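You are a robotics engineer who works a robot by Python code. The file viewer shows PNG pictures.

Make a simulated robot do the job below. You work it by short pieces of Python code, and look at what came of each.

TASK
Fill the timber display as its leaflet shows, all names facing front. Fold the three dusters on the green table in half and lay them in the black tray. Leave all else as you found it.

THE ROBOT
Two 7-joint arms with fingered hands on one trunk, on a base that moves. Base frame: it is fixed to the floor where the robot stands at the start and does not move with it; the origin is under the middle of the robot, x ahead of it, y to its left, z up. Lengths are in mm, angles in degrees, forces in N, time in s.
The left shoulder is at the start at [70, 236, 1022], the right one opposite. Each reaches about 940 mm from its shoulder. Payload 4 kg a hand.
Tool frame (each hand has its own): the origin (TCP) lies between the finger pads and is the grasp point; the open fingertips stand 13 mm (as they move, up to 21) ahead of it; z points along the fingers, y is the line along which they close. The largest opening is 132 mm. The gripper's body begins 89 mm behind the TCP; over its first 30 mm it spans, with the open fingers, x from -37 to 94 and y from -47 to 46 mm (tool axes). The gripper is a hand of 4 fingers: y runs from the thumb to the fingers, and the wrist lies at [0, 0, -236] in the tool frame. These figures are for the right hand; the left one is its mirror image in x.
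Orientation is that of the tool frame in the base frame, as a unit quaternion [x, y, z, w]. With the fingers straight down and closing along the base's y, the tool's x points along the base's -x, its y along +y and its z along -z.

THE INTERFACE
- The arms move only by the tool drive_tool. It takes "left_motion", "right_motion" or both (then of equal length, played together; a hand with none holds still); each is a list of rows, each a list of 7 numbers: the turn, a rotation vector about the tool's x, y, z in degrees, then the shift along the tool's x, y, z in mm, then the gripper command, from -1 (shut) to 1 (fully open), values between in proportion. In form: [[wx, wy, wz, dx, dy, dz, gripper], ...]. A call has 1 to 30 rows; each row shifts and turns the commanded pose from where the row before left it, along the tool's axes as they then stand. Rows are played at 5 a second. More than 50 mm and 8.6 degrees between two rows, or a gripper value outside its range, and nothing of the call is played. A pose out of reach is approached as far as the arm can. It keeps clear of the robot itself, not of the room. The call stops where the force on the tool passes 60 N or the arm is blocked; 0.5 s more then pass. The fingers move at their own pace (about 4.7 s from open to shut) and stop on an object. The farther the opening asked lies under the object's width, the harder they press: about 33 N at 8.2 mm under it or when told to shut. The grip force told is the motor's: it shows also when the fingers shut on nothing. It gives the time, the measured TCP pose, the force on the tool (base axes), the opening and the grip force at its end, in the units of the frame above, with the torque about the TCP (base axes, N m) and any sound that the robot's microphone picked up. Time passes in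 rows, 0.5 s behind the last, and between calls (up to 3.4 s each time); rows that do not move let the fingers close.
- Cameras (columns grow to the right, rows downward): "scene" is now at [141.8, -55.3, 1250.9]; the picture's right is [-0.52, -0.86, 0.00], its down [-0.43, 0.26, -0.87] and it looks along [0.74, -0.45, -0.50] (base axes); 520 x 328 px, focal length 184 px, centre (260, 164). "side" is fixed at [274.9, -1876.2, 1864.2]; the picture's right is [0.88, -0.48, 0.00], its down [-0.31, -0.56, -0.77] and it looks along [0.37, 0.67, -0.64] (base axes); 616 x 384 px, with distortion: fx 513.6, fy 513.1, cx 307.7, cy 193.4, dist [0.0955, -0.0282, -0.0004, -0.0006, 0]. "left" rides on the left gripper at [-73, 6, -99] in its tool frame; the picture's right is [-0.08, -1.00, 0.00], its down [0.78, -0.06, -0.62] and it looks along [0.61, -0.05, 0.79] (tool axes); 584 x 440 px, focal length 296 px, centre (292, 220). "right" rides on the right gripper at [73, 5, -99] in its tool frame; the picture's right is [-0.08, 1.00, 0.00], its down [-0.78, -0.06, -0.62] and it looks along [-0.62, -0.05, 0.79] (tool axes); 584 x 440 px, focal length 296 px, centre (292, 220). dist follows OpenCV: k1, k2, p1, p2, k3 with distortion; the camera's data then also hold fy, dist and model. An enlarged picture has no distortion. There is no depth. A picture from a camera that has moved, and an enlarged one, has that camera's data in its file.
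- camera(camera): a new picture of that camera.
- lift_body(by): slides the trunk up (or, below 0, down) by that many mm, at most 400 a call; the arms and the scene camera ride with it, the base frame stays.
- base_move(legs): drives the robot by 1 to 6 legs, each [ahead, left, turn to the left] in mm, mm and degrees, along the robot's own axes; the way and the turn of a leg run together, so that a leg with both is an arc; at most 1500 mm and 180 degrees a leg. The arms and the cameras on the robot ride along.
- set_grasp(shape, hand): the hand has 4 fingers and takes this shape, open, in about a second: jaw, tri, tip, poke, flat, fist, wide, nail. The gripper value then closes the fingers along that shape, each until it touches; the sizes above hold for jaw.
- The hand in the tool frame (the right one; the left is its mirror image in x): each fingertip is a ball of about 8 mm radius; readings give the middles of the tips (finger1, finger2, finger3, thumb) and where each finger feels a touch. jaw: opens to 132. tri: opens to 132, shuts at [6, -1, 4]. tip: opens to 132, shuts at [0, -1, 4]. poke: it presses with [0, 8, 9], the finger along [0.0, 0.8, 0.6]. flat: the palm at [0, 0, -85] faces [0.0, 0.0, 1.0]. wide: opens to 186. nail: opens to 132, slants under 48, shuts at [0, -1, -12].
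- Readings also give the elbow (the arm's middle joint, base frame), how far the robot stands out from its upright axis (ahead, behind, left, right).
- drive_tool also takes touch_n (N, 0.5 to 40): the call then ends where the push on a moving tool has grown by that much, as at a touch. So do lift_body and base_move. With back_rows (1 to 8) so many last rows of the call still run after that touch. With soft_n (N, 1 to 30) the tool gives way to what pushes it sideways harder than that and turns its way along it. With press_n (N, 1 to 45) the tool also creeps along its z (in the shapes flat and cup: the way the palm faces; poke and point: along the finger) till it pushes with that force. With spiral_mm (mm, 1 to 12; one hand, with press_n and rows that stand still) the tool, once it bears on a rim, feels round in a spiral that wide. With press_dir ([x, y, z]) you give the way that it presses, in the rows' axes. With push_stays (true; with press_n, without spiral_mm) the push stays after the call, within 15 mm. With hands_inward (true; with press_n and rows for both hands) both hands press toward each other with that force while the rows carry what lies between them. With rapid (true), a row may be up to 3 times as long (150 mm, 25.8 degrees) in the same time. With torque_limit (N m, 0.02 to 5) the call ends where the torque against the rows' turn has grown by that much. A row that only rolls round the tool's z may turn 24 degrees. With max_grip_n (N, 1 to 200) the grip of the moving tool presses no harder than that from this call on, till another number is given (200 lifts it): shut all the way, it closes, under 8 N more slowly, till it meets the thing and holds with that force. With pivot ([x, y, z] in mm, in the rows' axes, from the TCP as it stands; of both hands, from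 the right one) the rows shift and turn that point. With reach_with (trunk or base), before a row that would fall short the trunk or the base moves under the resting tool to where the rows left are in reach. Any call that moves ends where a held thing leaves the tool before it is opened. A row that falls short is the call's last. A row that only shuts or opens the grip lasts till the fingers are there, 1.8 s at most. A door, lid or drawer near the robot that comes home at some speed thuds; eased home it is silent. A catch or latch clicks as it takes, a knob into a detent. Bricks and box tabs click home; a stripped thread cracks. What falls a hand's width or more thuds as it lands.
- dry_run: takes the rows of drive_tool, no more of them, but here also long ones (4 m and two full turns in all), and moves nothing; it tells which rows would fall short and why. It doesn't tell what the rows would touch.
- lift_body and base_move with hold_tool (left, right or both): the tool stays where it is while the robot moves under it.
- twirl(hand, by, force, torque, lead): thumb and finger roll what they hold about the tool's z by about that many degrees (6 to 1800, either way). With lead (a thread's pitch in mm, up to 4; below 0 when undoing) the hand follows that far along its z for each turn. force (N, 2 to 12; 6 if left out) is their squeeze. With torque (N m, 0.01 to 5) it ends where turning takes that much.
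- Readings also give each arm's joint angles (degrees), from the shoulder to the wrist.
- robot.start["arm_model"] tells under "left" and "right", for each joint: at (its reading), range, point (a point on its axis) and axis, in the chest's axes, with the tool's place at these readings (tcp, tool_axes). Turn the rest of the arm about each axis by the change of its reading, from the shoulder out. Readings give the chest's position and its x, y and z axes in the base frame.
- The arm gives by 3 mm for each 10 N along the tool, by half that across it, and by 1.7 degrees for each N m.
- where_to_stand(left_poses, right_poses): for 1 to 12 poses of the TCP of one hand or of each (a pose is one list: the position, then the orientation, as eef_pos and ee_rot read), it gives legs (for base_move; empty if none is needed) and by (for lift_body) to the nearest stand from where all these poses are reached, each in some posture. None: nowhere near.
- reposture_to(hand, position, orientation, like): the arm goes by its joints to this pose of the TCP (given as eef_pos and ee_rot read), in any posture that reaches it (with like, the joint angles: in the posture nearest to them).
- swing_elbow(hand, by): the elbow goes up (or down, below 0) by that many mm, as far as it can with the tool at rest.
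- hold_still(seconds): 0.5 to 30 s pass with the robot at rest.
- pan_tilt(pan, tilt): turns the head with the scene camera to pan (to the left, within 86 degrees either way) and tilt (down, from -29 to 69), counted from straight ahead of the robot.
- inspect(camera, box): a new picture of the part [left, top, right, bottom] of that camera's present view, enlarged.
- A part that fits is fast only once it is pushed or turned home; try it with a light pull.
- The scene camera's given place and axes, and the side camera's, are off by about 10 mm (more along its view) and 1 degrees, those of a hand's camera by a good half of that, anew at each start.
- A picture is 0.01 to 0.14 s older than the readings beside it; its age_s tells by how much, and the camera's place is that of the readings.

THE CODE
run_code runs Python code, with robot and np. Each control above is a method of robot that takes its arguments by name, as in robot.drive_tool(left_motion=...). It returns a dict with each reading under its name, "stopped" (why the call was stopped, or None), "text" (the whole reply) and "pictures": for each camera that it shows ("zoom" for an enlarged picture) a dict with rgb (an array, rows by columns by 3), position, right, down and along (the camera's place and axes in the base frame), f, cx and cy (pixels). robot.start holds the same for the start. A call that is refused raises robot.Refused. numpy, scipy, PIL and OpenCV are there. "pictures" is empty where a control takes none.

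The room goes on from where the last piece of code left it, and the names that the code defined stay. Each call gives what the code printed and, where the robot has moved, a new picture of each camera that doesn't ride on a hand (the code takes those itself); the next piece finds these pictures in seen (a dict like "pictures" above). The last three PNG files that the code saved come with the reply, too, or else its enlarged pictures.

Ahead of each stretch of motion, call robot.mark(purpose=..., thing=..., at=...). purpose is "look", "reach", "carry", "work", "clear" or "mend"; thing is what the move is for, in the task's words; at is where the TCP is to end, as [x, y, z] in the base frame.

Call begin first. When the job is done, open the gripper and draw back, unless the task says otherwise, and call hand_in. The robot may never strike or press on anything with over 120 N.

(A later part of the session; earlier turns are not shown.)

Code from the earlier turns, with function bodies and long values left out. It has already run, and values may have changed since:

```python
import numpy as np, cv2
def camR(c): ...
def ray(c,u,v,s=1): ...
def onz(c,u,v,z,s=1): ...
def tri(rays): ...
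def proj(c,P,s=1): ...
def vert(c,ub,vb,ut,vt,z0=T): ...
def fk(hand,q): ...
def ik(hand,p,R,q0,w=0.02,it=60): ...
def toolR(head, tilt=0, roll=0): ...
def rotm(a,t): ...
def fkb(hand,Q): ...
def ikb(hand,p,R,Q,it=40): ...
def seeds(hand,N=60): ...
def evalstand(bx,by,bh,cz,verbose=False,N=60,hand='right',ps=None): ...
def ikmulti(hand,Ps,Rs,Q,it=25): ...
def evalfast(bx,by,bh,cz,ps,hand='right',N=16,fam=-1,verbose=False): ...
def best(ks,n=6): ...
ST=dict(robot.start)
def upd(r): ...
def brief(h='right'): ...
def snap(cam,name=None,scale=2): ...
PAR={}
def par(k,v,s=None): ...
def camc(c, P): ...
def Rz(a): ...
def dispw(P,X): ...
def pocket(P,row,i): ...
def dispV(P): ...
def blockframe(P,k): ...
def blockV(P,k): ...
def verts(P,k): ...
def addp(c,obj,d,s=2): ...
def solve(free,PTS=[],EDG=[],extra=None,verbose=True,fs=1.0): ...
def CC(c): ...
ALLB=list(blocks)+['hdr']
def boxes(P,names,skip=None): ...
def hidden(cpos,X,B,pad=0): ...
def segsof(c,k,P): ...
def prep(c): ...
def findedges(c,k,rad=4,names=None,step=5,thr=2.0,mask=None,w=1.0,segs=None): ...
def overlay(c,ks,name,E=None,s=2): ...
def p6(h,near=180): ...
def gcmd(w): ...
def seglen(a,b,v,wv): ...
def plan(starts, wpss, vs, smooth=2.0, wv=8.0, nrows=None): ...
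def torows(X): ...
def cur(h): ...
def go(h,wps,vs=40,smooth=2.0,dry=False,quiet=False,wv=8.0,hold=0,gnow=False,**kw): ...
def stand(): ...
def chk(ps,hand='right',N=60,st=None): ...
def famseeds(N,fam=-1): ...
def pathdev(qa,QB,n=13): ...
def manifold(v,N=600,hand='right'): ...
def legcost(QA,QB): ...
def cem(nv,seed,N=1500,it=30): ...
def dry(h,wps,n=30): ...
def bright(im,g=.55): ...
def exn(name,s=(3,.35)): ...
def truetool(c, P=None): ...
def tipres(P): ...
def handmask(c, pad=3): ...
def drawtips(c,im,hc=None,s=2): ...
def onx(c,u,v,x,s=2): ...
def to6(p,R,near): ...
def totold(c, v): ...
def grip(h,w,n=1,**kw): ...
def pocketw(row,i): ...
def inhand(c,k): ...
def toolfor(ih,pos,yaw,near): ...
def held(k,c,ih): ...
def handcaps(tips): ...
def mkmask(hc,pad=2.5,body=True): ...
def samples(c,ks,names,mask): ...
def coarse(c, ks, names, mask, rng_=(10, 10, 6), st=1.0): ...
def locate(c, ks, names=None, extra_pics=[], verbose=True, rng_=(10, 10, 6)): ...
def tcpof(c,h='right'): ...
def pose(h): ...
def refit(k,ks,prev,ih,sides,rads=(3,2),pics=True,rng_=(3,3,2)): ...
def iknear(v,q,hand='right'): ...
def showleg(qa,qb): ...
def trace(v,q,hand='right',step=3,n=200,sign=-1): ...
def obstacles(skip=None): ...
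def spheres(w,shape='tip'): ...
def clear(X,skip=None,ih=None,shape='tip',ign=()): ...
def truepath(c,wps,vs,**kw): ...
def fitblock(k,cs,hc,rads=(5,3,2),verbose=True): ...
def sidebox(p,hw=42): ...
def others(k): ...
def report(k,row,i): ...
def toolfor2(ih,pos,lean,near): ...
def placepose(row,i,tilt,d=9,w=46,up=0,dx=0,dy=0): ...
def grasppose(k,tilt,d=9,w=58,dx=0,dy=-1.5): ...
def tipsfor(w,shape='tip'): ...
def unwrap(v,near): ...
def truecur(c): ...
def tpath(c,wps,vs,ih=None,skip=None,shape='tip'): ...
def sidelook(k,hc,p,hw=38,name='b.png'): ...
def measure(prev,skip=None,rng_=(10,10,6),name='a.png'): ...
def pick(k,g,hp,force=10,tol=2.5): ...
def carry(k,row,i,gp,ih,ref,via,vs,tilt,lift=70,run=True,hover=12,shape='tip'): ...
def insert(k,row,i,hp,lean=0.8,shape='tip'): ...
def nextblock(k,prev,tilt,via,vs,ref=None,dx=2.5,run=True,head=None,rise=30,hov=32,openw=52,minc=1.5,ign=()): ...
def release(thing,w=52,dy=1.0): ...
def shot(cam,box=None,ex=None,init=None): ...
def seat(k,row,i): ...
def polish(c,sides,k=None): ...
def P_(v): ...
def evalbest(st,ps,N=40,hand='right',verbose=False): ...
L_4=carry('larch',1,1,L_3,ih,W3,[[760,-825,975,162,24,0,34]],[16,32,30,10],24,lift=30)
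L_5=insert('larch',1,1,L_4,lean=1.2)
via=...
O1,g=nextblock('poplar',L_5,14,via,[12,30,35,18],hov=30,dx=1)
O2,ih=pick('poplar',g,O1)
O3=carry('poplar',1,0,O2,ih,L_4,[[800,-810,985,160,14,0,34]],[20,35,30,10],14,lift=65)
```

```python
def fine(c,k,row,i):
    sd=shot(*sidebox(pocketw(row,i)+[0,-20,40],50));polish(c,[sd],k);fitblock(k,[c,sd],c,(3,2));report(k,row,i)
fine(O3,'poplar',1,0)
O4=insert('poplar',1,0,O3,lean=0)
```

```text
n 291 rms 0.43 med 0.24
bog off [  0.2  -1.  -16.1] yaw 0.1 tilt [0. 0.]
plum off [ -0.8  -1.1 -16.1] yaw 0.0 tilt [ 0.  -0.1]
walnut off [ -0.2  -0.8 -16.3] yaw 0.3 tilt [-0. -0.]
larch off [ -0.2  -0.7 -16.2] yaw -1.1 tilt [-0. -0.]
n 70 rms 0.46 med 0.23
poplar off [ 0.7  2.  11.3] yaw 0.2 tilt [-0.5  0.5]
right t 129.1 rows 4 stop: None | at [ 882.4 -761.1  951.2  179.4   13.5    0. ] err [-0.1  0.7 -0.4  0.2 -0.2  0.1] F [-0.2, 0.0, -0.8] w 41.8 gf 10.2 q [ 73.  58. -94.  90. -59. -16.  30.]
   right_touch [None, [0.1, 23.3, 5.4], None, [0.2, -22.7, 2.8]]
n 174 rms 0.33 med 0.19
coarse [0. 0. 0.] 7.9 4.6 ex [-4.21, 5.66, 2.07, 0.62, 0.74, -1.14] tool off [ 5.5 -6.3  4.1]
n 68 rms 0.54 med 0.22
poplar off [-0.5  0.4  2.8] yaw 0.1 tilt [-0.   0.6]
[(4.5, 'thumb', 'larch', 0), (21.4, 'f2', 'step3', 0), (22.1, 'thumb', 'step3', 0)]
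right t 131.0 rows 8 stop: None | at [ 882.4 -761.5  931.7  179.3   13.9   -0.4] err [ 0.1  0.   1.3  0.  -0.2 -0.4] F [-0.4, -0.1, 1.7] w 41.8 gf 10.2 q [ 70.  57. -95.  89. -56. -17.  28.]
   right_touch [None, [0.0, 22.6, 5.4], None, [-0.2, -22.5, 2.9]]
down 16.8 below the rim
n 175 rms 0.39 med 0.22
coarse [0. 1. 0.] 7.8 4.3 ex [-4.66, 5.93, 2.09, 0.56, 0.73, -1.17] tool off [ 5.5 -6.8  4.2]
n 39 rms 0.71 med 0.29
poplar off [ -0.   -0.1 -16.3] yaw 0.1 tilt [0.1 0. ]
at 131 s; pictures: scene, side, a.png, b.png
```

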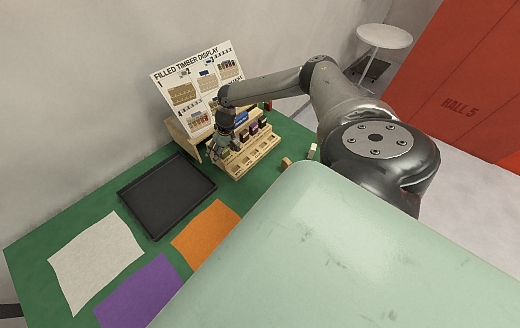

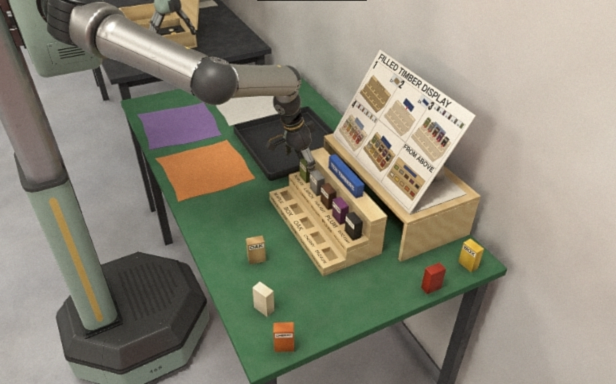

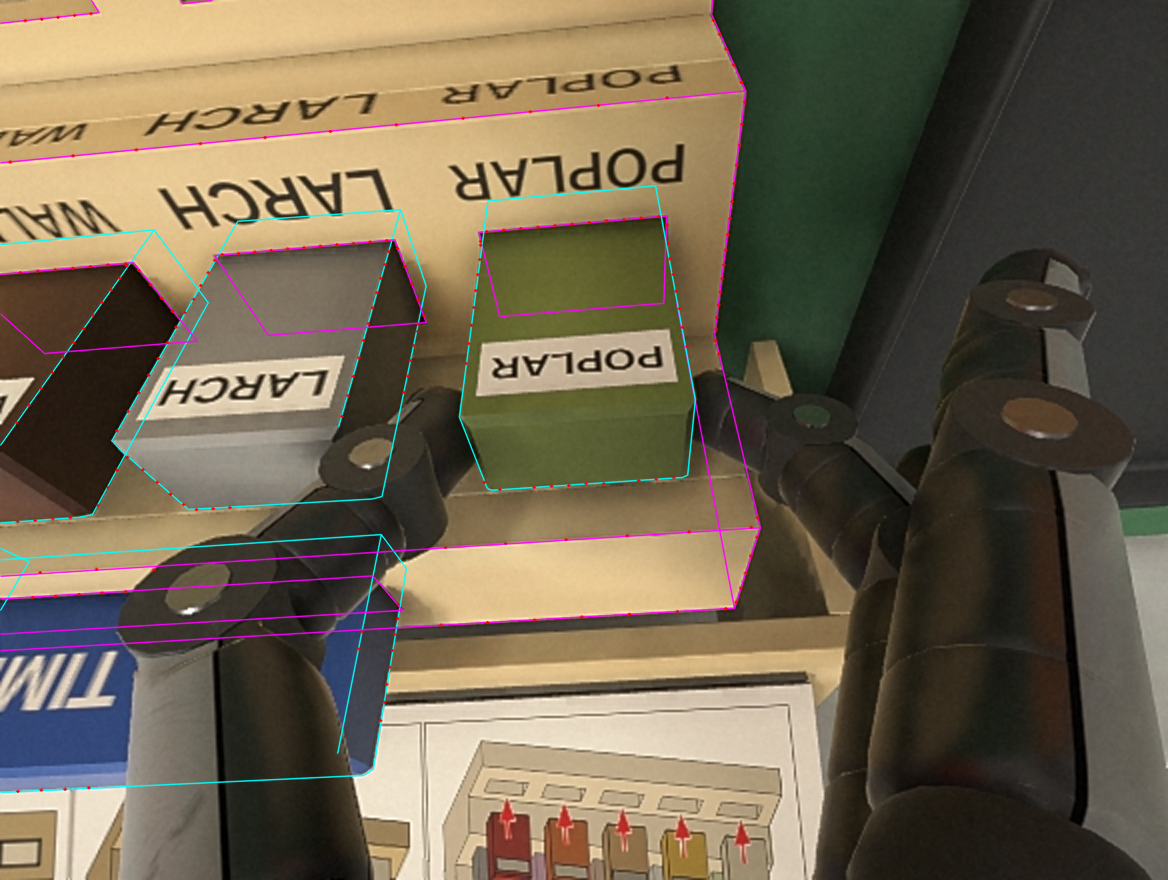

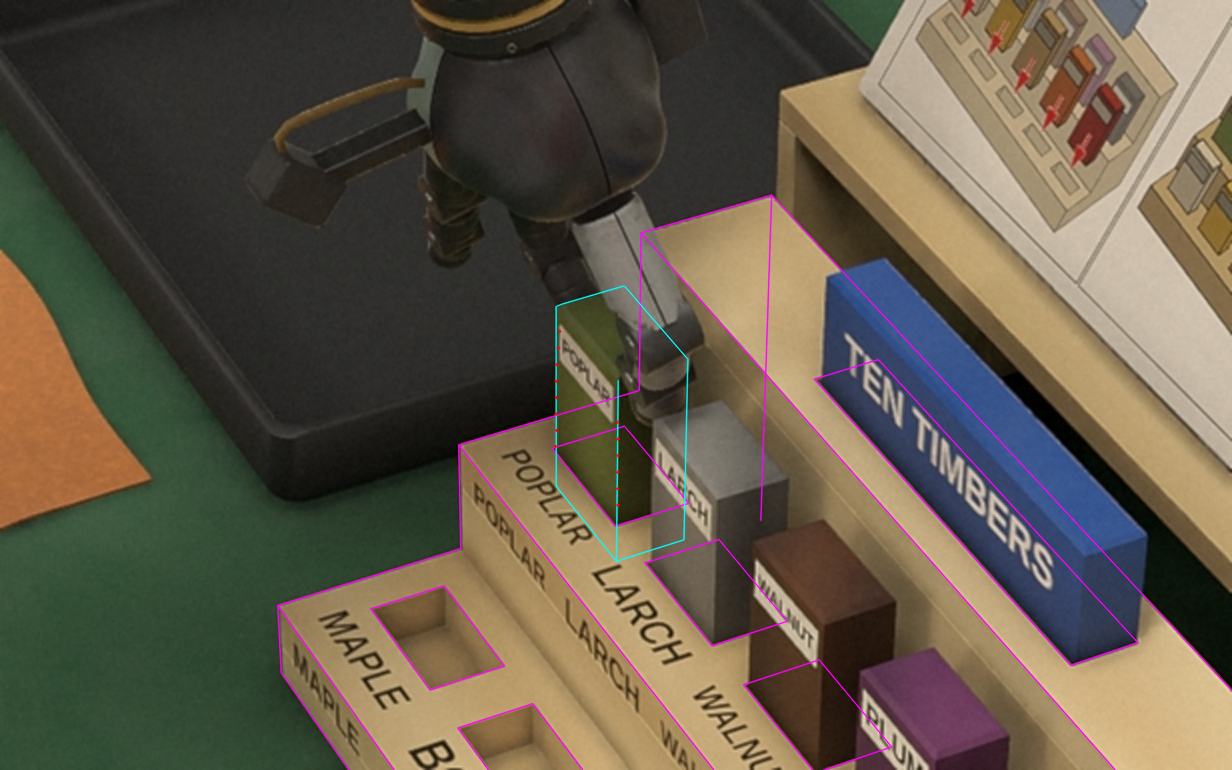

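```python
seat('poplar',1,0)
release('POPLAR block')
def both(k,tilt,dx=2,up=90):
    g=grasppose(k,tilt,dx=dx);return {k:P_(g),k+'+':P_(g+[0,0,up,0,0,0,0])}
ps={**both('padauk',0),**both('cherry',8),**both('oak',8),**both('box',8,0,60),'l4':P_(placepose(0,4,0,up=40)),'l1':P_(placepose(0,1,8,up=40)),**both('maple',0),'l0':P_(placepose(0,0,0,up=40))}
print(list(ps));res=[]
for bx_ in (380,420,460):
  for by_ in (-650,-720,-790,-860):
    for bh_ in (-15,0,15):
      for cz_ in (1350,1422,1455):
        res.append(((bx_,by_,bh_,cz_),evalbest((bx_,by_,bh_,cz_),ps,N=16)))
for r_ in sorted(res,key=lambda r:-r[1][:10].min())[:10]:print(r_[0],r_[1].round())
print()
for r_ in sorted(res,key=lambda r:-r[1].min())[:4]:print(r_[0],r_[1].round())
```

```text
open 51.9 [0.0, 0.4, 0.3] [[23.4, 100.8, -10.0], [-0.4, 34.0, 5.3], [-22.7, 101.7, -12.0], [0.2, -34.8, 2.9]] [None, None, None, [1.2, -48.0, -5.7]]
['padauk', 'padauk+', 'cherry', 'cherry+', 'oak', 'oak+', 'box', 'box+', 'l4', 'l1', 'maple', 'maple+', 'l0']
(460, -860, 0, 1455) [29. 25. 20.  6. 20.  5. 11. 31. 22. 18. 13. -1. 16.]
(420, -860, 15, 1455) [33. 25. 22.  8. 17.  2. 24. 33. 24. 23.  7. -1. 25.]
(460, -860, 15, 1455) [36. 25. 23.  6. 15.  0. 38. 34. 19. 21.  2. -1. 25.]
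(380, -650, -15, 1350) [-1. -1. 29. 16. 15.  5. -1. -1. 20. 25. -1.  1. 25.]
(380, -650, -15, 1422) [-1. -1. 40. 26. 26. 13. -1. -1. 25. 25.  0. -1. 24.]
(380, -650, -15, 1455) [-1. -1. 43. 31. 31. 18. -1. -1. 27. 27. 11. -1. 25.]
(380, -650, 0, 1350) [-1. -1. 37. 27.  8. -1. -1. -1. 19. 23.  3. -1. 24.]
(380, -650, 0, 1422) [-1. -1. 45. 35. 19.  5. -1. -1. 25. 26.  0.  0. 24.]
(380, -650, 0, 1455) [-1. -1. 41. 39. 24. 10. -1. -1. 27. 28.  1.  0. 25.]
(380, -650, 15, 1350) [15. 12. 29. 18.  3. -1. -1. -1. 21. 12.  8.  4. 20.]

(380, -650, -15, 1350) [-1. -1. 29. 16. 15.  5. -1. -1. 20. 25. -1.  1. 25.]
(380, -650, -15, 1422) [-1. -1. 40. 26. 26. 13. -1. -1. 25. 25.  0. -1. 24.]
(380, -650, -15, 1455) [-1. -1. 43. 31. 31. 18. -1. -1. 27. 27. 11. -1. 25.]
(380, -650, 0, 1350) [-1. -1. 37. 27.  8. -1. -1. -1. 19. 23.  3. -1. 24.]
at 133 s; pictures: scene, side
```

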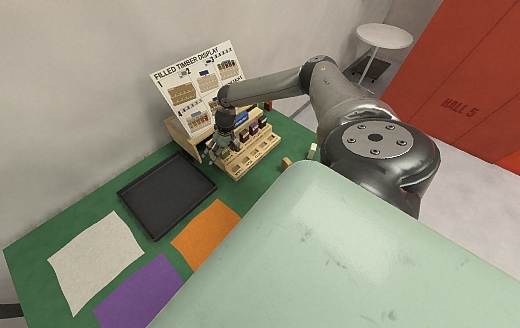

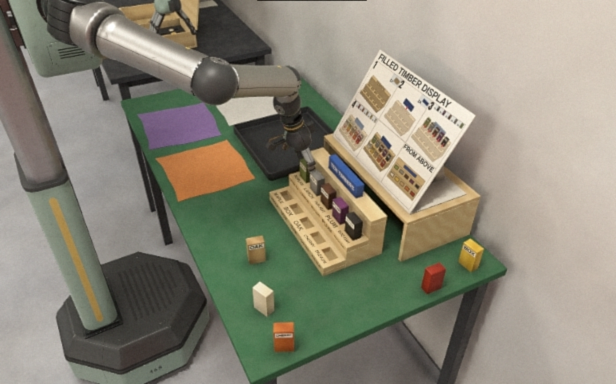

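```python
ps={**both('padauk',0),**both('cherry',8,up=35),**both('oak',8,up=35),**both('box',8,0,60),'l4':P_(placepose(0,4,0,up=50)),'l1':P_(placepose(0,1,8,up=50)),'l2':P_(placepose(0,2,8,up=50))}
print(list(ps));res=[]
for bx_ in (400,430,460):
  for by_ in (-740,-790,-840):
    for bh_ in (5,15,25):
      for cz_ in (1422,1455):
        res.append(((bx_,by_,bh_,cz_),evalbest((bx_,by_,bh_,cz_),ps,N=24)))
for r_ in sorted(res,key=lambda r:-r[1].min())[:14]:print(r_[0],r_[1].round())
```

```text
['padauk', 'padauk+', 'cherry', 'cherry+', 'oak', 'oak+', 'box', 'box+', 'l4', 'l1', 'l2']
(460, -840, 5, 1455) [32. 25. 22. 16. 17. 12. 25. 31. 22. 22. 22.]
(430, -840, 15, 1455) [36. 24. 24. 18. 16. 10. 28. 34. 21. 22. 23.]
(460, -790, 5, 1455) [33. 24. 24. 22. 15.  9. 11. 30. 22. 18. 22.]
(460, -840, 15, 1455) [36. 27. 25. 19. 14.  8. 38. 35. 17. 20. 20.]
(400, -840, 25, 1455) [40. 28. 25. 22. 14.  8. 27. 36. 20. 22. 21.]
(430, -790, 15, 1455) [37. 27. 30. 24. 14.  8. 15. 31. 22. 21. 20.]
(430, -840, 5, 1422) [30. 24. 17. 12. 14.  8. 11. 30. 21. 20. 20.]
(400, -790, 25, 1455) [39. 28. 34. 28. 13.  7. 13. 31. 21. 22. 18.]
(430, -740, 25, 1455) [43. 30. 20. 20. 14.  7. 18. 32. 19. 16. 14.]
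(430, -840, 25, 1455) [41. 27. 28. 20. 13.  7. 40. 37. 16. 20. 17.]
(460, -740, 25, 1455) [46. 38.  7. 21. 13.  7. 34. 36. 16. 13. 10.]
(460, -740, 15, 1455) [38. 28. 32. 18. 13.  7. 20. 35. 19. 18. 14.]
(460, -790, 15, 1455) [35. 26. 30. 24. 13.  7. 32. 33. 18. 21. 16.]
(430, -790, 25, 1455) [42. 29. 35. 28. 13.  6. 30. 35. 17. 19. 15.]
at 133 s; pictures: none, as the robot has not moved
```

```python
c=truecur(O4);wps=[c+[-4,1,30,0,0,0,0],[800,-790,975,160,10,0,56],[725,-850,975,115,2,0,60]]
print(tpath(O4,wps,[12,30,35])[:5]);r=dry('right',[totold(O4,w) for w in wps]);assert 'every row' in r['text']
robot.mark(purpose='reach',thing='PADAUK block',at=[1002,-1254,877])
go('right',[totold(O4,w) for w in wps],[12,30,35],wv=8.4)
r=upd(robot.lift_body(by=28));print(r['stopped'],stand(),cur('right'))
def baseto(x,y,h):
    # one leg; an arc when it also turns
    bx_,by_,bh_=ST['robot x, y, heading'];d=Rz(-bh_)@[x-bx_,y-by_,0];return d[0],d[1],h-bh_
print(baseto(450,-835,7))
```

```text
[(0.9, 'thumb', 'larch', 0), (1.2, 'f2', 'poplar', 0), (3.0, 'thumb', 'poplar', 13), (21.3, 'f2', 'step3', 1), (21.9, 'thumb', 'step3', 0)]
every row is in reach
right t 136.4 rows 13 stop: None | at [ 719.4 -842.4  969.7  116.     2.3    0.6] err [-0.1  0.8 -1.1 -0.3  0.1 -0.1] F [0.0, 0.0, 0.0] w 59.4 gf 0.0 q [ 67.  77. -89. 107. -71. -13.  93.]
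None (np.float64(312.0), np.float64(-397.0), np.float64(0.5156480934199318), np.float64(1450.1)) [ 719.8 -843.   997.6  116.2    2.3    0.7   60. ]
(np.float64(135.9750722567329), np.float64(-438.90330338786043), 6.5)
at 137 s; pictures: scene, side
```

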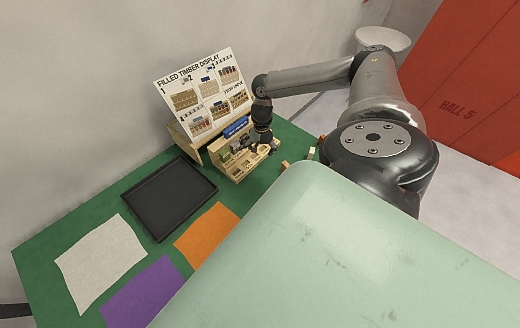

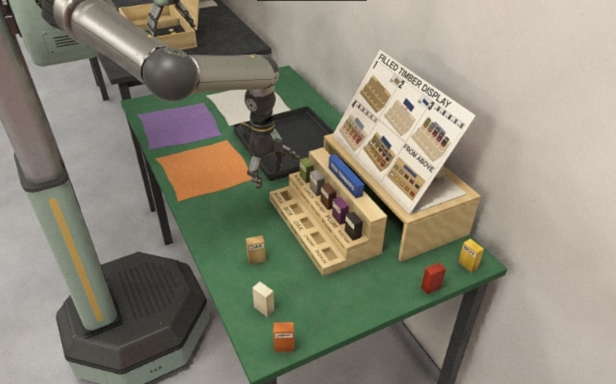

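```python
def sweep(leg,ref,ih=None,skip=None,shape='tip'):
    b=np.array(ST['robot x, y, heading']);c=truecur(ref);rel=Rz(-b[2])@[c[0]-b[0],c[1]-b[1],0];p=np.array([b[0],b[1],0]);X=[]
    for i in range(40):
        h=b[2]+leg[2]*(i+.5)/40;p=p+Rz(h)@[leg[0]/40,leg[1]/40,0];q=p+Rz(h)@rel;X.append([q[0],q[1],c[2],c[3]+h-b[2],c[4],c[5],c[6]])
    print('ends',p,np.array(X[-1]),clear(np.array(X),skip,ih,shape)[:4])
def arc(x,y,h):
    a,l,t=baseto(x,y,h);d=Rz(-t/2)@[a,l,0];return [float(d[0]),float(d[1]),float(t)]
leg=arc(450,-835,7);print(leg);sweep(leg,O4)
r=upd(robot.base_move(legs=[leg]));print(r['stopped'],ST['robot x, y, heading'],stand(),cur('right'))
bx,by,bh,cz=stand();o=np.array([bx,by,cz]);Rb=Rz(bh)
```

```text
[110.87372780472316, -445.90620816791073, 6.5]
ends [ 449.9 -834.8    0. ] [  913.  -1238.   1001.8   121.2     2.1    -0.     60. ] []
None [451.8, -820.5, 7.5] (np.float64(453.7), np.float64(-823.6), np.float64(7.353845765832652), np.float64(1450.4)) [  911.8 -1217.5   997.2   123.      2.2     0.7    60. ]
at 141 s; pictures: scene, side
```

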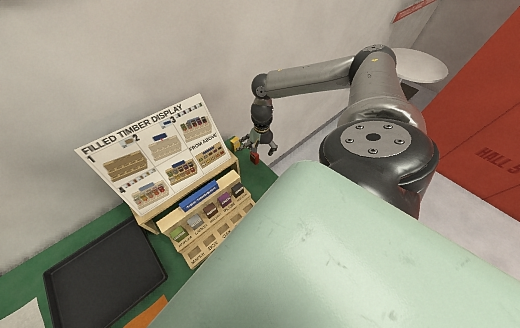

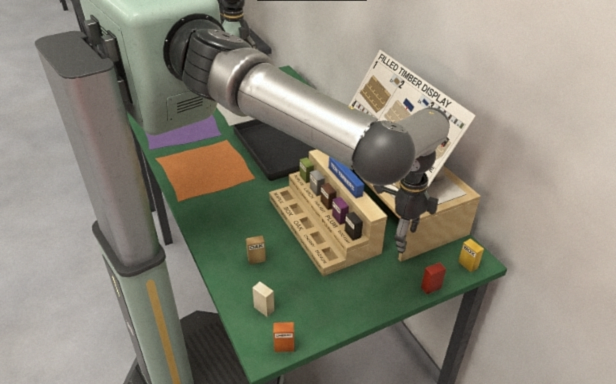

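```python
g=grasppose('padauk',0,w=62,dx=1.5);wps=[[975,-1258,950,92,0,0,62],g+[0,0,30,0,0,0,0]]
print(tpath(O4,wps+[g],[30,20,10])[:6]);r=dry('right',[totold(O4,w) for w in wps+[g]]);assert 'every row' in r['text']
go('right',[totold(O4,w) for w in wps],[30,20],wv=8.4)
D1=measure(O4,rng_=(12,12,8));print('err',to6(*truetool(D1),g[3])-wps[-1][:6]);sidelook('padauk',D1,[1001,-1256,870]);
```

```text
[(7.2, 'f2', 'padauk', 74), (7.2, 'thumb', 'padauk', 75), (18.3, 'f1', 'box', 89)]
every row is in reach
right t 143.1 rows 9 stop: None | at [  997.7 -1248.1   902.5    89.1     0.5     0.8] err [0.  0.2 0.8 0.2 0.  0.2] F [-0.4, -0.4, -0.1] w 60.9 gf 0.1 q [ 60.  60. -89.  71. -63.  -6. 108.]
n 83 rms 0.43 med 0.16
coarse [-2.  1. -2.] 7.7 2.4 ex [7.18, 7.98, 1.15, -0.03, -0.19, -1.87] tool off [ 7.1 -7.6  3.9]
err [ 1.6 -0.5  0.5  0.1  0.5 -0.6]
at 143 s; pictures: scene, side, a.png, b.png
```

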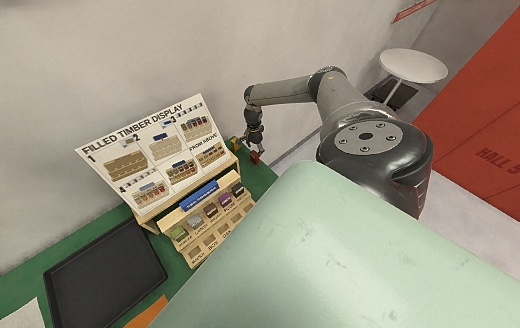

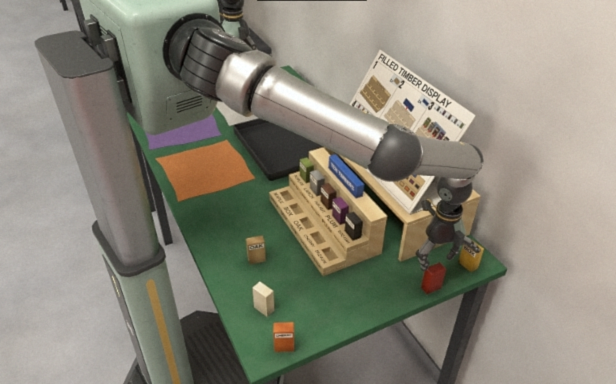

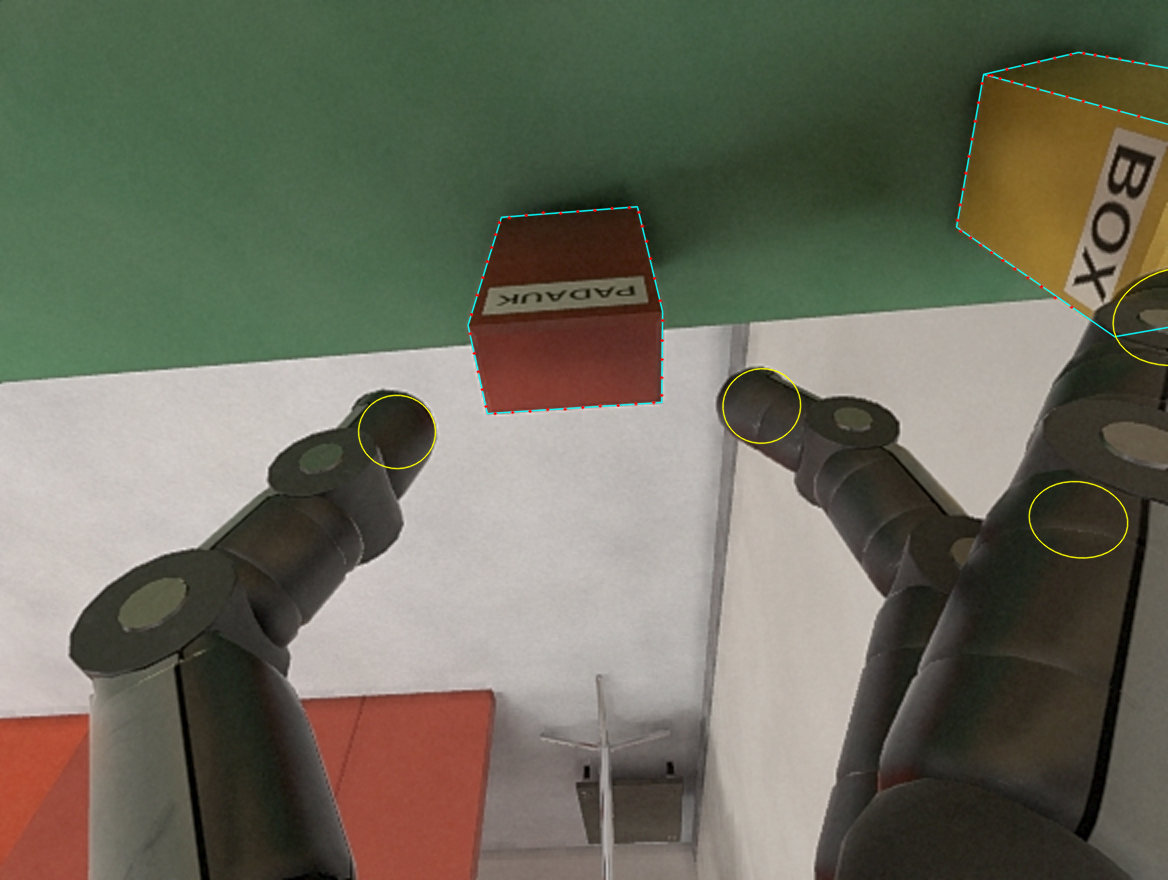

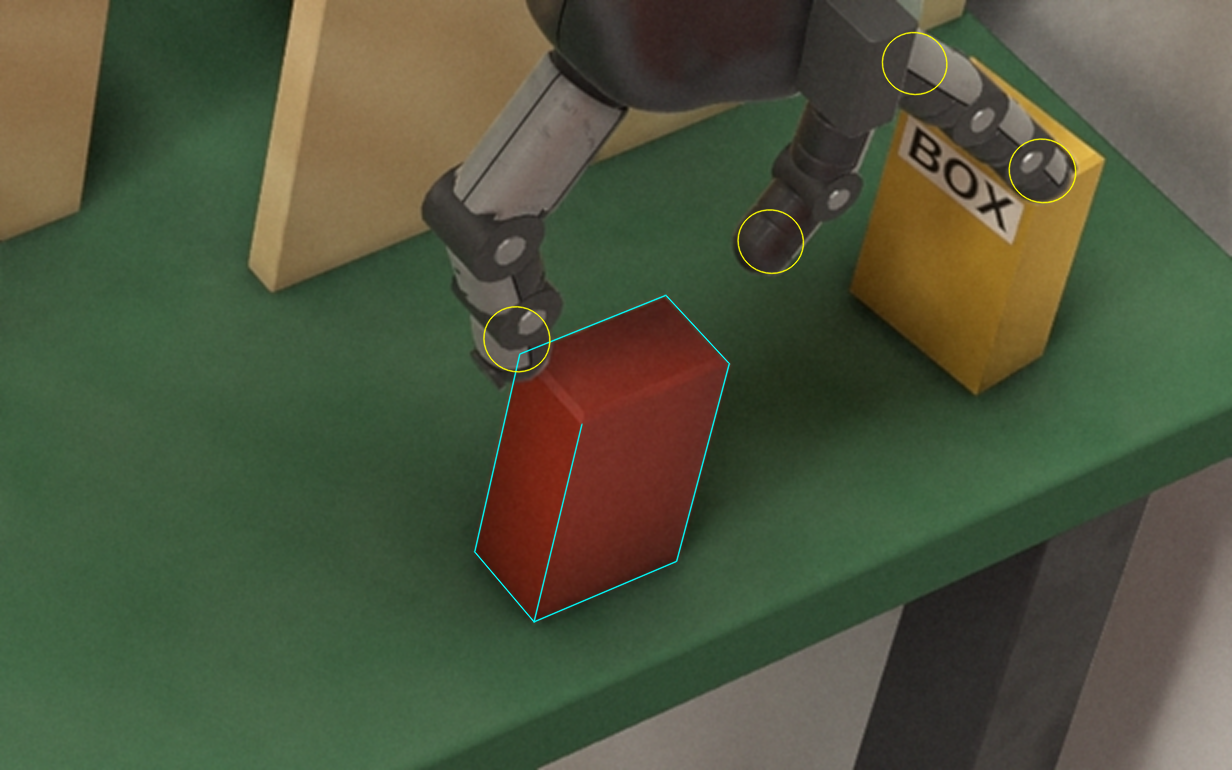

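```python
D2,ih=pick('padauk',g,D1)
D3=carry('padauk',0,4,D2,ih,O3,[[860,-1225,935,130,0,0,34],[790,-1130,938,170,0,0,34]],[18,35,35,30,10],0,lift=35)
```

```text
right t 144.3 rows 5 stop: None | at [  995.5 -1247.2   872.2    88.6     0.1     1.3] err [-0.5  0.4  0.2 -0.3  0.2 -0. ] F [-0.5, -0.4, 0.0] w 60.9 gf 0.0 q [ 58.  57. -89.  66. -60.  -5. 106.]
n 84 rms 0.41 med 0.20
coarse [0. 0. 0.] 7.8 4.1 ex [7.32, 8.03, 1.56, 0.01, -0.23, -1.87] tool off [ 7.2 -8.   3.6]
grasp err [-0.4 -0.1 -0.1 -0.3  0.2 -0. ]
right t 145.8 stop None w 41.8 gf 10.1 F [-0.6, -0.3, 0.2] tips [[22.6, 85.9, -0.1], [0.3, 27.5, 4.7], [-23.9, 89.3, -2.0], [0.3, -30.5, 3.0]] [('right_touch', [None, [-0.4, 22.2, 4.8], None, [0.1, -24.3, 3.6]])]
n 40 rms 0.25 med 0.09
in hand [-1.1 -2.3 73.7] [ 1000.6 -1256.6   802.     87.8    -0.      0. ]
[(12.3, 'load', 'step1', 90), (12.9, 'f3', 'bog', 57), (15.4, 'load', 'step2', 90), (21.6, 'f1', 'bog', 50), (24.4, 'f3', 'plum', 90)]
every row is in reach
right t 150.1 rows 19 stop: None | at [  803.5 -1037.6   913.5   179.2    -0.3    -0. ] err [-1.8  0.5 -0.4 -0.   0.3 -0.4] F [-0.5, -0.6, -1.2] w 41.8 gf 10.8 q [  58.   58. -100.  120.  -65.  -32.   64.]
   right_touch [None, [0.0, 22.4, 4.7], None, [0.6, -23.9, 3.2]]
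[[22.3, 78.1, 2.5], [0.3, 27.5, 4.7], [-22.6, 81.2, 3.4], [0.3, -30.5, 3.0]]
n 209 rms 0.53 med 0.23
coarse [-3. -3.  4.] 7.5 3.2 ex [-1.58, 5.7, 4.73, 0.67, 0.47, -1.41] tool off [ 8.3 -3.3  0.6]
n 78 rms 0.38 med 0.19
padauk off [1.4 4.6 8. ] yaw 0.1 tilt [ 0.4 -0.1]
at 150 s; pictures: scene, side, a.png, b.png
```

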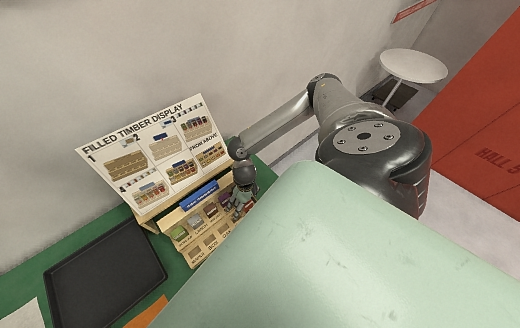

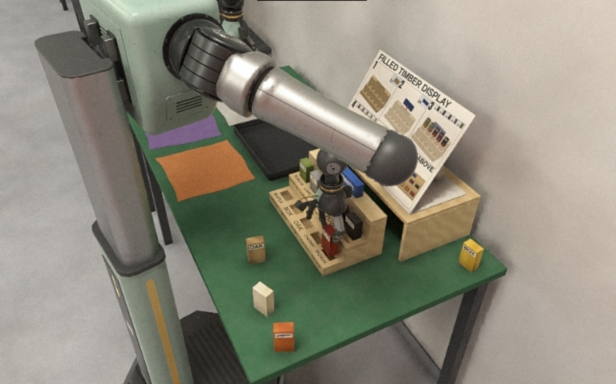

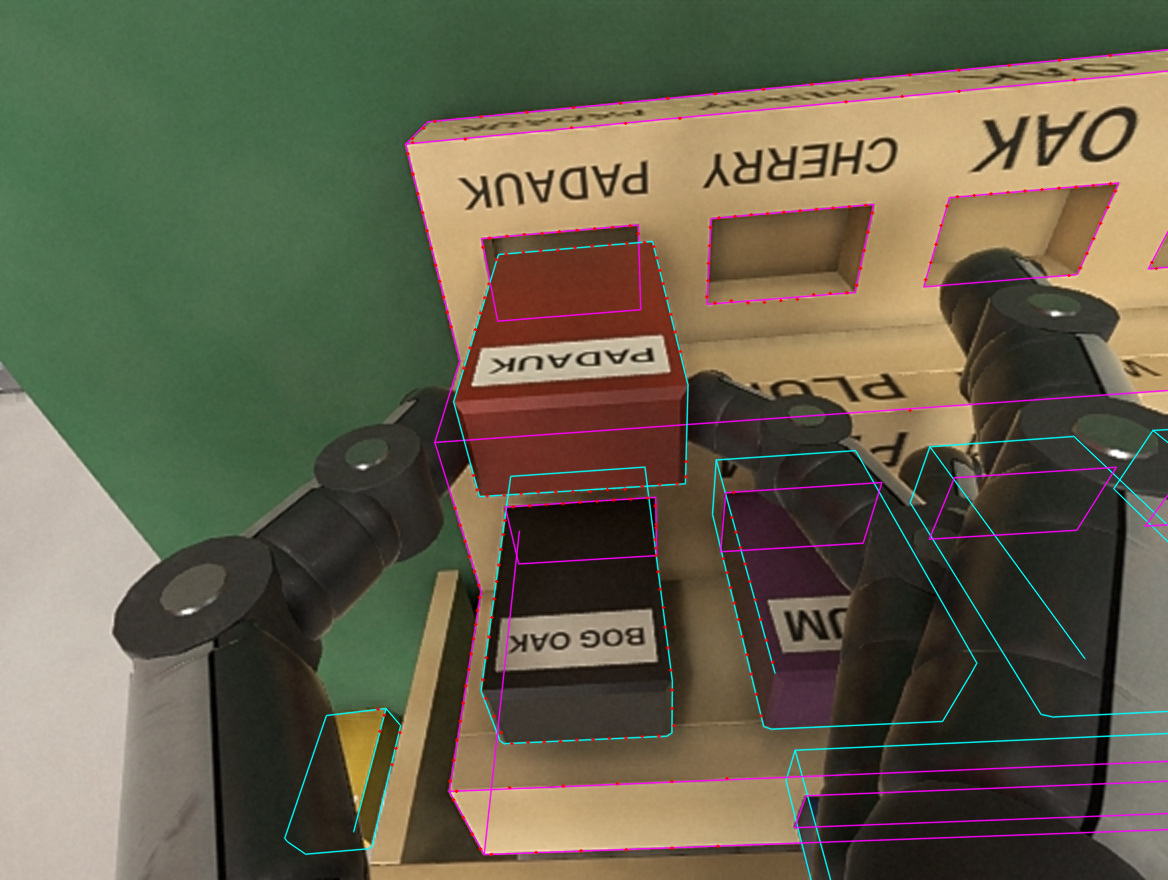

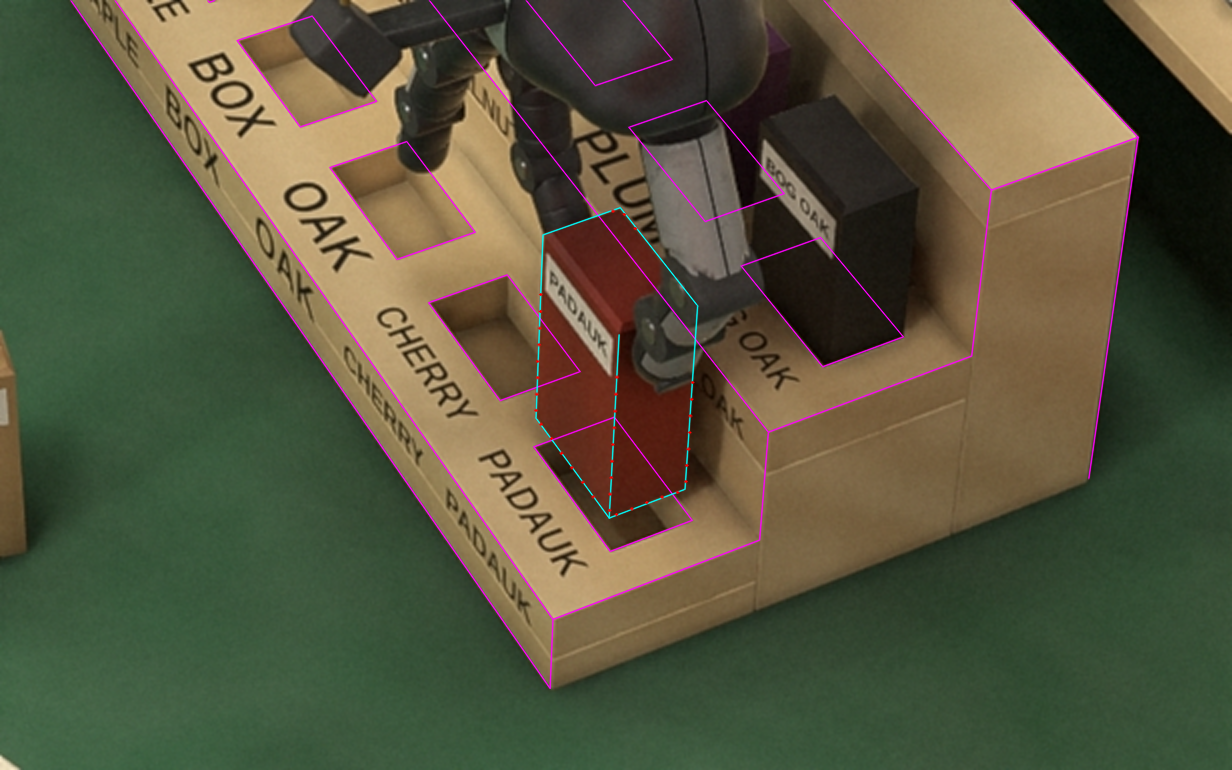

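```python
fine(D3,'padauk',0,4)
D4=insert('padauk',0,4,D3,lean=0.7)
if PAR['padauk'][2]-pocketw(0,4)[2]<-14.5:
    seat('padauk',0,4)
    via=[[740,-1120,935,200,4,0,60],[610,-1220,915,238,6,0,62]]
    _,g=nextblock('cherry',D4,6,via,[12,30,35,18],run=False,hov=26,dx=1.5)
```

```text
n 242 rms 0.48 med 0.16
bog off [  0.8  -0.7 -16.3] yaw 0.8 tilt [-0. -0.]
plum off [ -0.5  -0.8 -16. ] yaw -0.0 tilt [-0. -0.]
walnut off [ -0.2  -0.8 -16.3] yaw 0.3 tilt [-0. -0.]
larch off [ -0.2  -0.7 -16.2] yaw -1.1 tilt [-0. -0.]
poplar off [  0.   0. -16.] yaw 0.0 tilt [0. 0.]
n 71 rms 0.39 med 0.20
padauk off [1.4 4.7 8. ] yaw 0.0 tilt [ 0.2 -0.1]
right t 151.3 rows 4 stop: None | at [  802.3 -1042.4   909.2   179.2    -0.7     0.3] err [ 0.1 -0.5  0.3  0.  -0.3  0.1] F [-0.4, 0.1, -1.0] w 41.8 gf 9.6 q [  58.   58. -100.  119.  -64.  -32.   63.]
   right_touch [None, [-0.4, 21.9, 4.8], None, [1.0, -24.2, 2.9]]
n 201 rms 0.49 med 0.15
coarse [0. 0. 0.] 7.5 4.6 ex [-1.36, 5.67, 4.66, 0.7, 0.54, -1.36] tool off [ 8.3 -3.3  0.7]
n 77 rms 0.40 med 0.25
padauk off [-0.2 -0.7  3.7] yaw 0.0 tilt [-0.1  0.4]
[(2.7, 'f3', 'step2', 0), (23.3, 'f2', 'step2', 0), (24.2, 'thumb', 'step2', 0)]
right t 153.8 rows 8 stop: stopped in row 8 (right hand): the force on the tool changed by as much as was asked; the commanded pose now lies on the row's line, as far along as the tool got | at [  801.  -1041.9   888.7   179.2     0.6     0.2] err [-0.3 -0.1  1.3  0.   0.2  0. ] F [-0.1, -0.4, -0.1] w 42.0 gf 9.8 q [  55.   58. -100.  117.  -60.  -34.   60.]
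   right_touch [None, [0.2, 22.2, 4.6], None, [0.6, -24.8, 2.9]]
down 16.8 below the rim
n 195 rms 0.45 med 0.14
coarse [0. 0. 0.] 7.3 4.3 ex [-1.78, 5.6, 5.19, 0.7, 0.58, -1.32] tool off [ 8.5 -3.8  0.4]
n 39 rms 0.48 med 0.17
padauk off [  0.   -0.6 -16.6] yaw -0.1 tilt [-0.1 -0.6]
[(1.5, 'f2', 'padauk', 10), (2.6, 'f3', 'step2', 0), (2.9, 'thumb', 'padauk', 0), (7.2, 'f2', 'cherry', 104), (7.2, 'thumb', 'cherry', 105), (23.2, 'f2', 'step2', 0), (24.1, 'thumb', 'step2', 0)]
every row is in reach
at 154 s; pictures: scene, side, a.png, b.png
```

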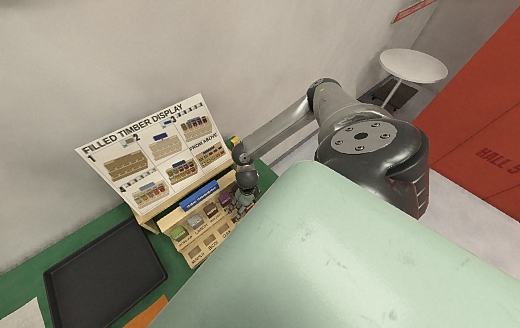

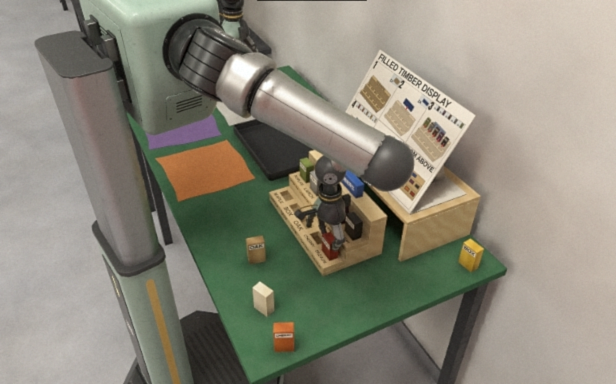

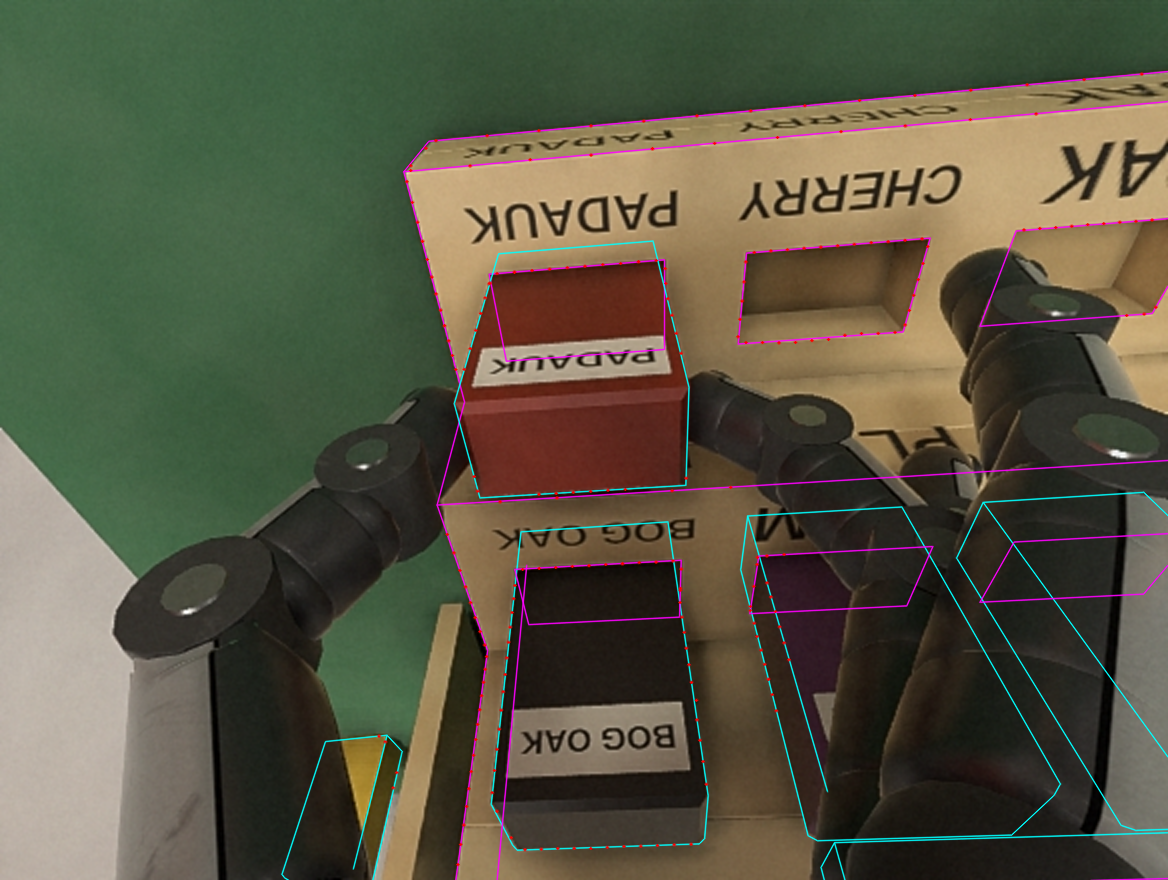

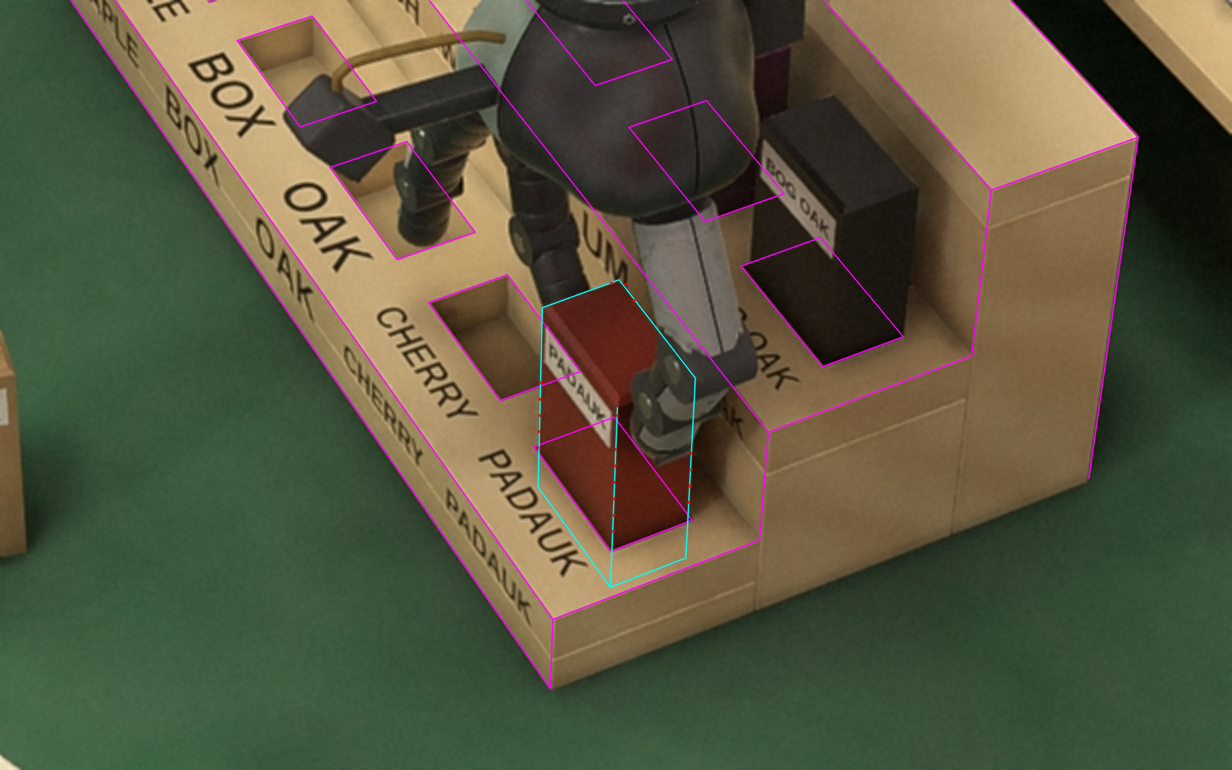

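```python
release('PADAUK block',54,0.5)
C1,g=nextblock('cherry',D4,6,via,[12,30,35,18],hov=26,dx=1.5,openw=54)
```

```text
open 53.1 [-0.1, -0.5, 0.0] [[23.2, 100.2, -10.8], [-0.6, 33.6, 4.8], [-23.6, 100.9, -10.6], [0.1, -36.5, 3.1]] None
[(2.4, 'f2', 'padauk', 2), (2.6, 'f3', 'step2', 0), (4.0, 'thumb', 'padauk', 2), (7.2, 'f2', 'cherry', 104), (7.2, 'thumb', 'cherry', 105), (23.2, 'f2', 'step2', 0), (24.2, 'thumb', 'step2', 0)]
every row is in reach
right t 159.1 rows 15 stop: None | at [  567.7 -1230.3   901.    244.3     5.3    -0.5] err [ 0.9 -0.9 -0.5  0.2 -0.1  0. ] F [-0.3, 0.0, -0.1] w 61.2 gf 0.0 q [  35.   99. -125.  126.    2.  -24.  -63.]
n 216 rms 0.61 med 0.32
coarse [4. 3. 8.] 6.0 3.9 ex [-7.55, -2.26, -3.21, -0.72, 1.07, 0.04] tool off [ 6.  -9.3 -0.4]
err [-1.6 -6.4 -1.3  0.9 -1.5  0.2]
at 159 s; pictures: scene, side, a.png
```

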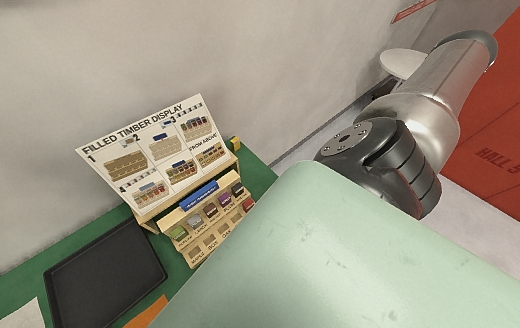

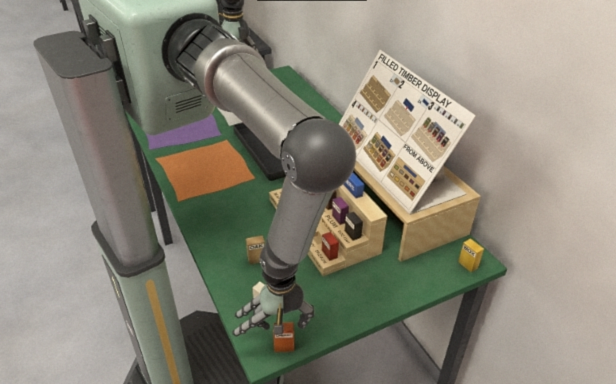

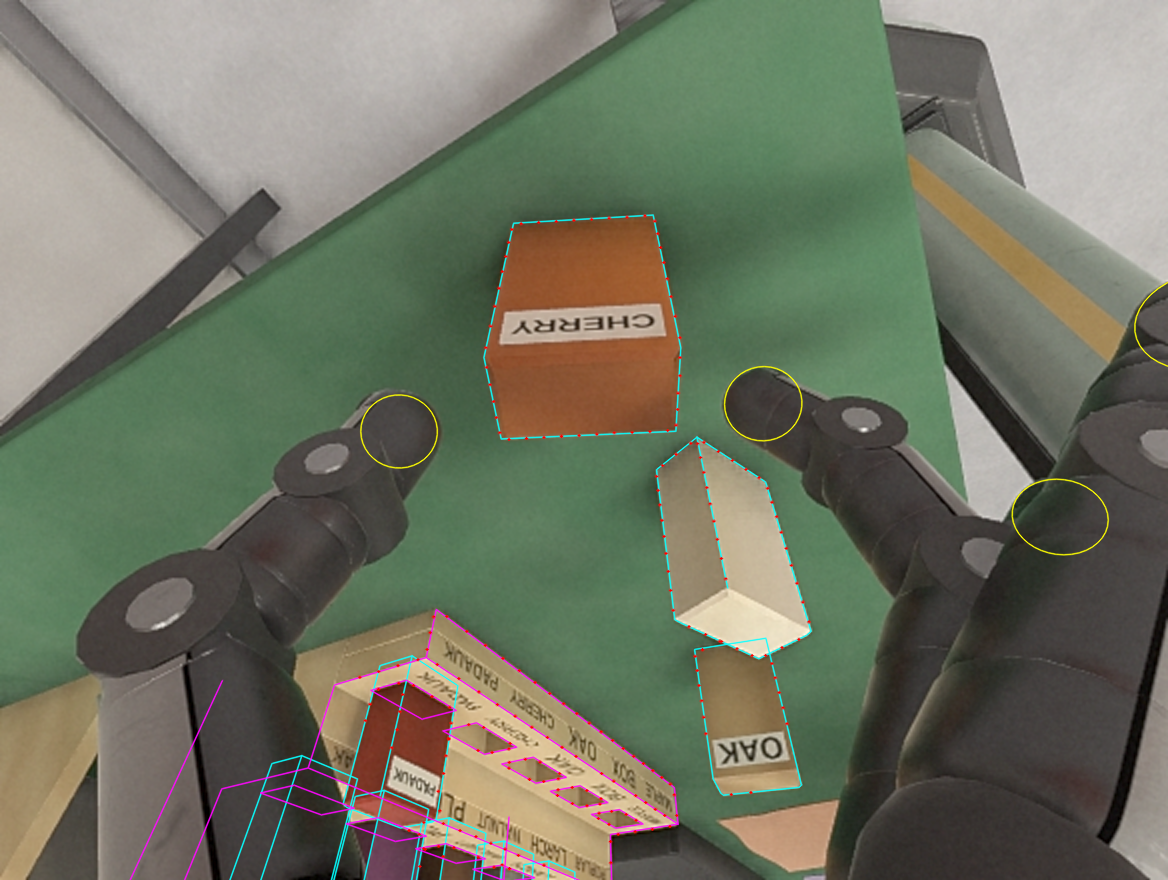

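```python
locate(C1,ALLB+['disp'],rng_=(1,1,0))
C2,ih=pick('cherry',g,C1)
C3=carry('cherry',0,3,C2,ih,D3,[[690,-1160,925,220,6,0,34],[762,-1010,938,184,6,0,34]],[16,35,35,30,10],6,lift=28)
```

```text
n 215 rms 0.57 med 0.32
coarse [0. 1. 0.] 7.8 7.8 ex [-7.56, -2.26, -3.21, -0.72, 1.07, 0.04] tool off [ 6.  -9.3 -0.4]
right t 160.4 rows 5 stop: None | at [  568.7 -1223.7   876.2   243.5     6.9    -0.8] err [-0.6  0.2 -0.   0.1  0.2 -0.1] F [0.1, -0.2, 0.0] w 61.2 gf 0.1 q [  34.   94. -127.  122.    6.  -22.  -62.]
n 207 rms 0.45 med 0.33
coarse [0. 0. 0.] 7.8 5.6 ex [-8.15, -2.02, -2.89, -0.67, 1.04, 0.1] tool off [ 6.6 -9.3 -0.6]
grasp err [ 0.   0.3 -0.3  0.2  0.2 -0.1]
right t 161.8 stop None w 41.8 gf 9.6 F [0.0, -0.4, 0.1] tips [[23.1, 86.4, 0.0], [0.2, 27.8, 5.2], [-22.6, 89.5, -1.7], [0.6, -29.4, 3.0]] [('right_touch', [None, [-0.2, 22.9, 4.7], None, [-0.4, -22.6, 3.6]])]
n 43 rms 0.26 med 0.13
in hand [ 5.9 -1.2 73. ] [  577.5 -1232.1   802.5   242.7     0.3    -0.6]
[(5.2, 'load', 'padauk', 68), (12.1, 'load', 'step1', 90), (15.4, 'load', 'step2', 90), (17.1, 'thumb', 'padauk', 90), (22.4, 'f3', 'maple', 24)]
every row is in reach
at 162 s; pictures: scene, side, a.png
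```

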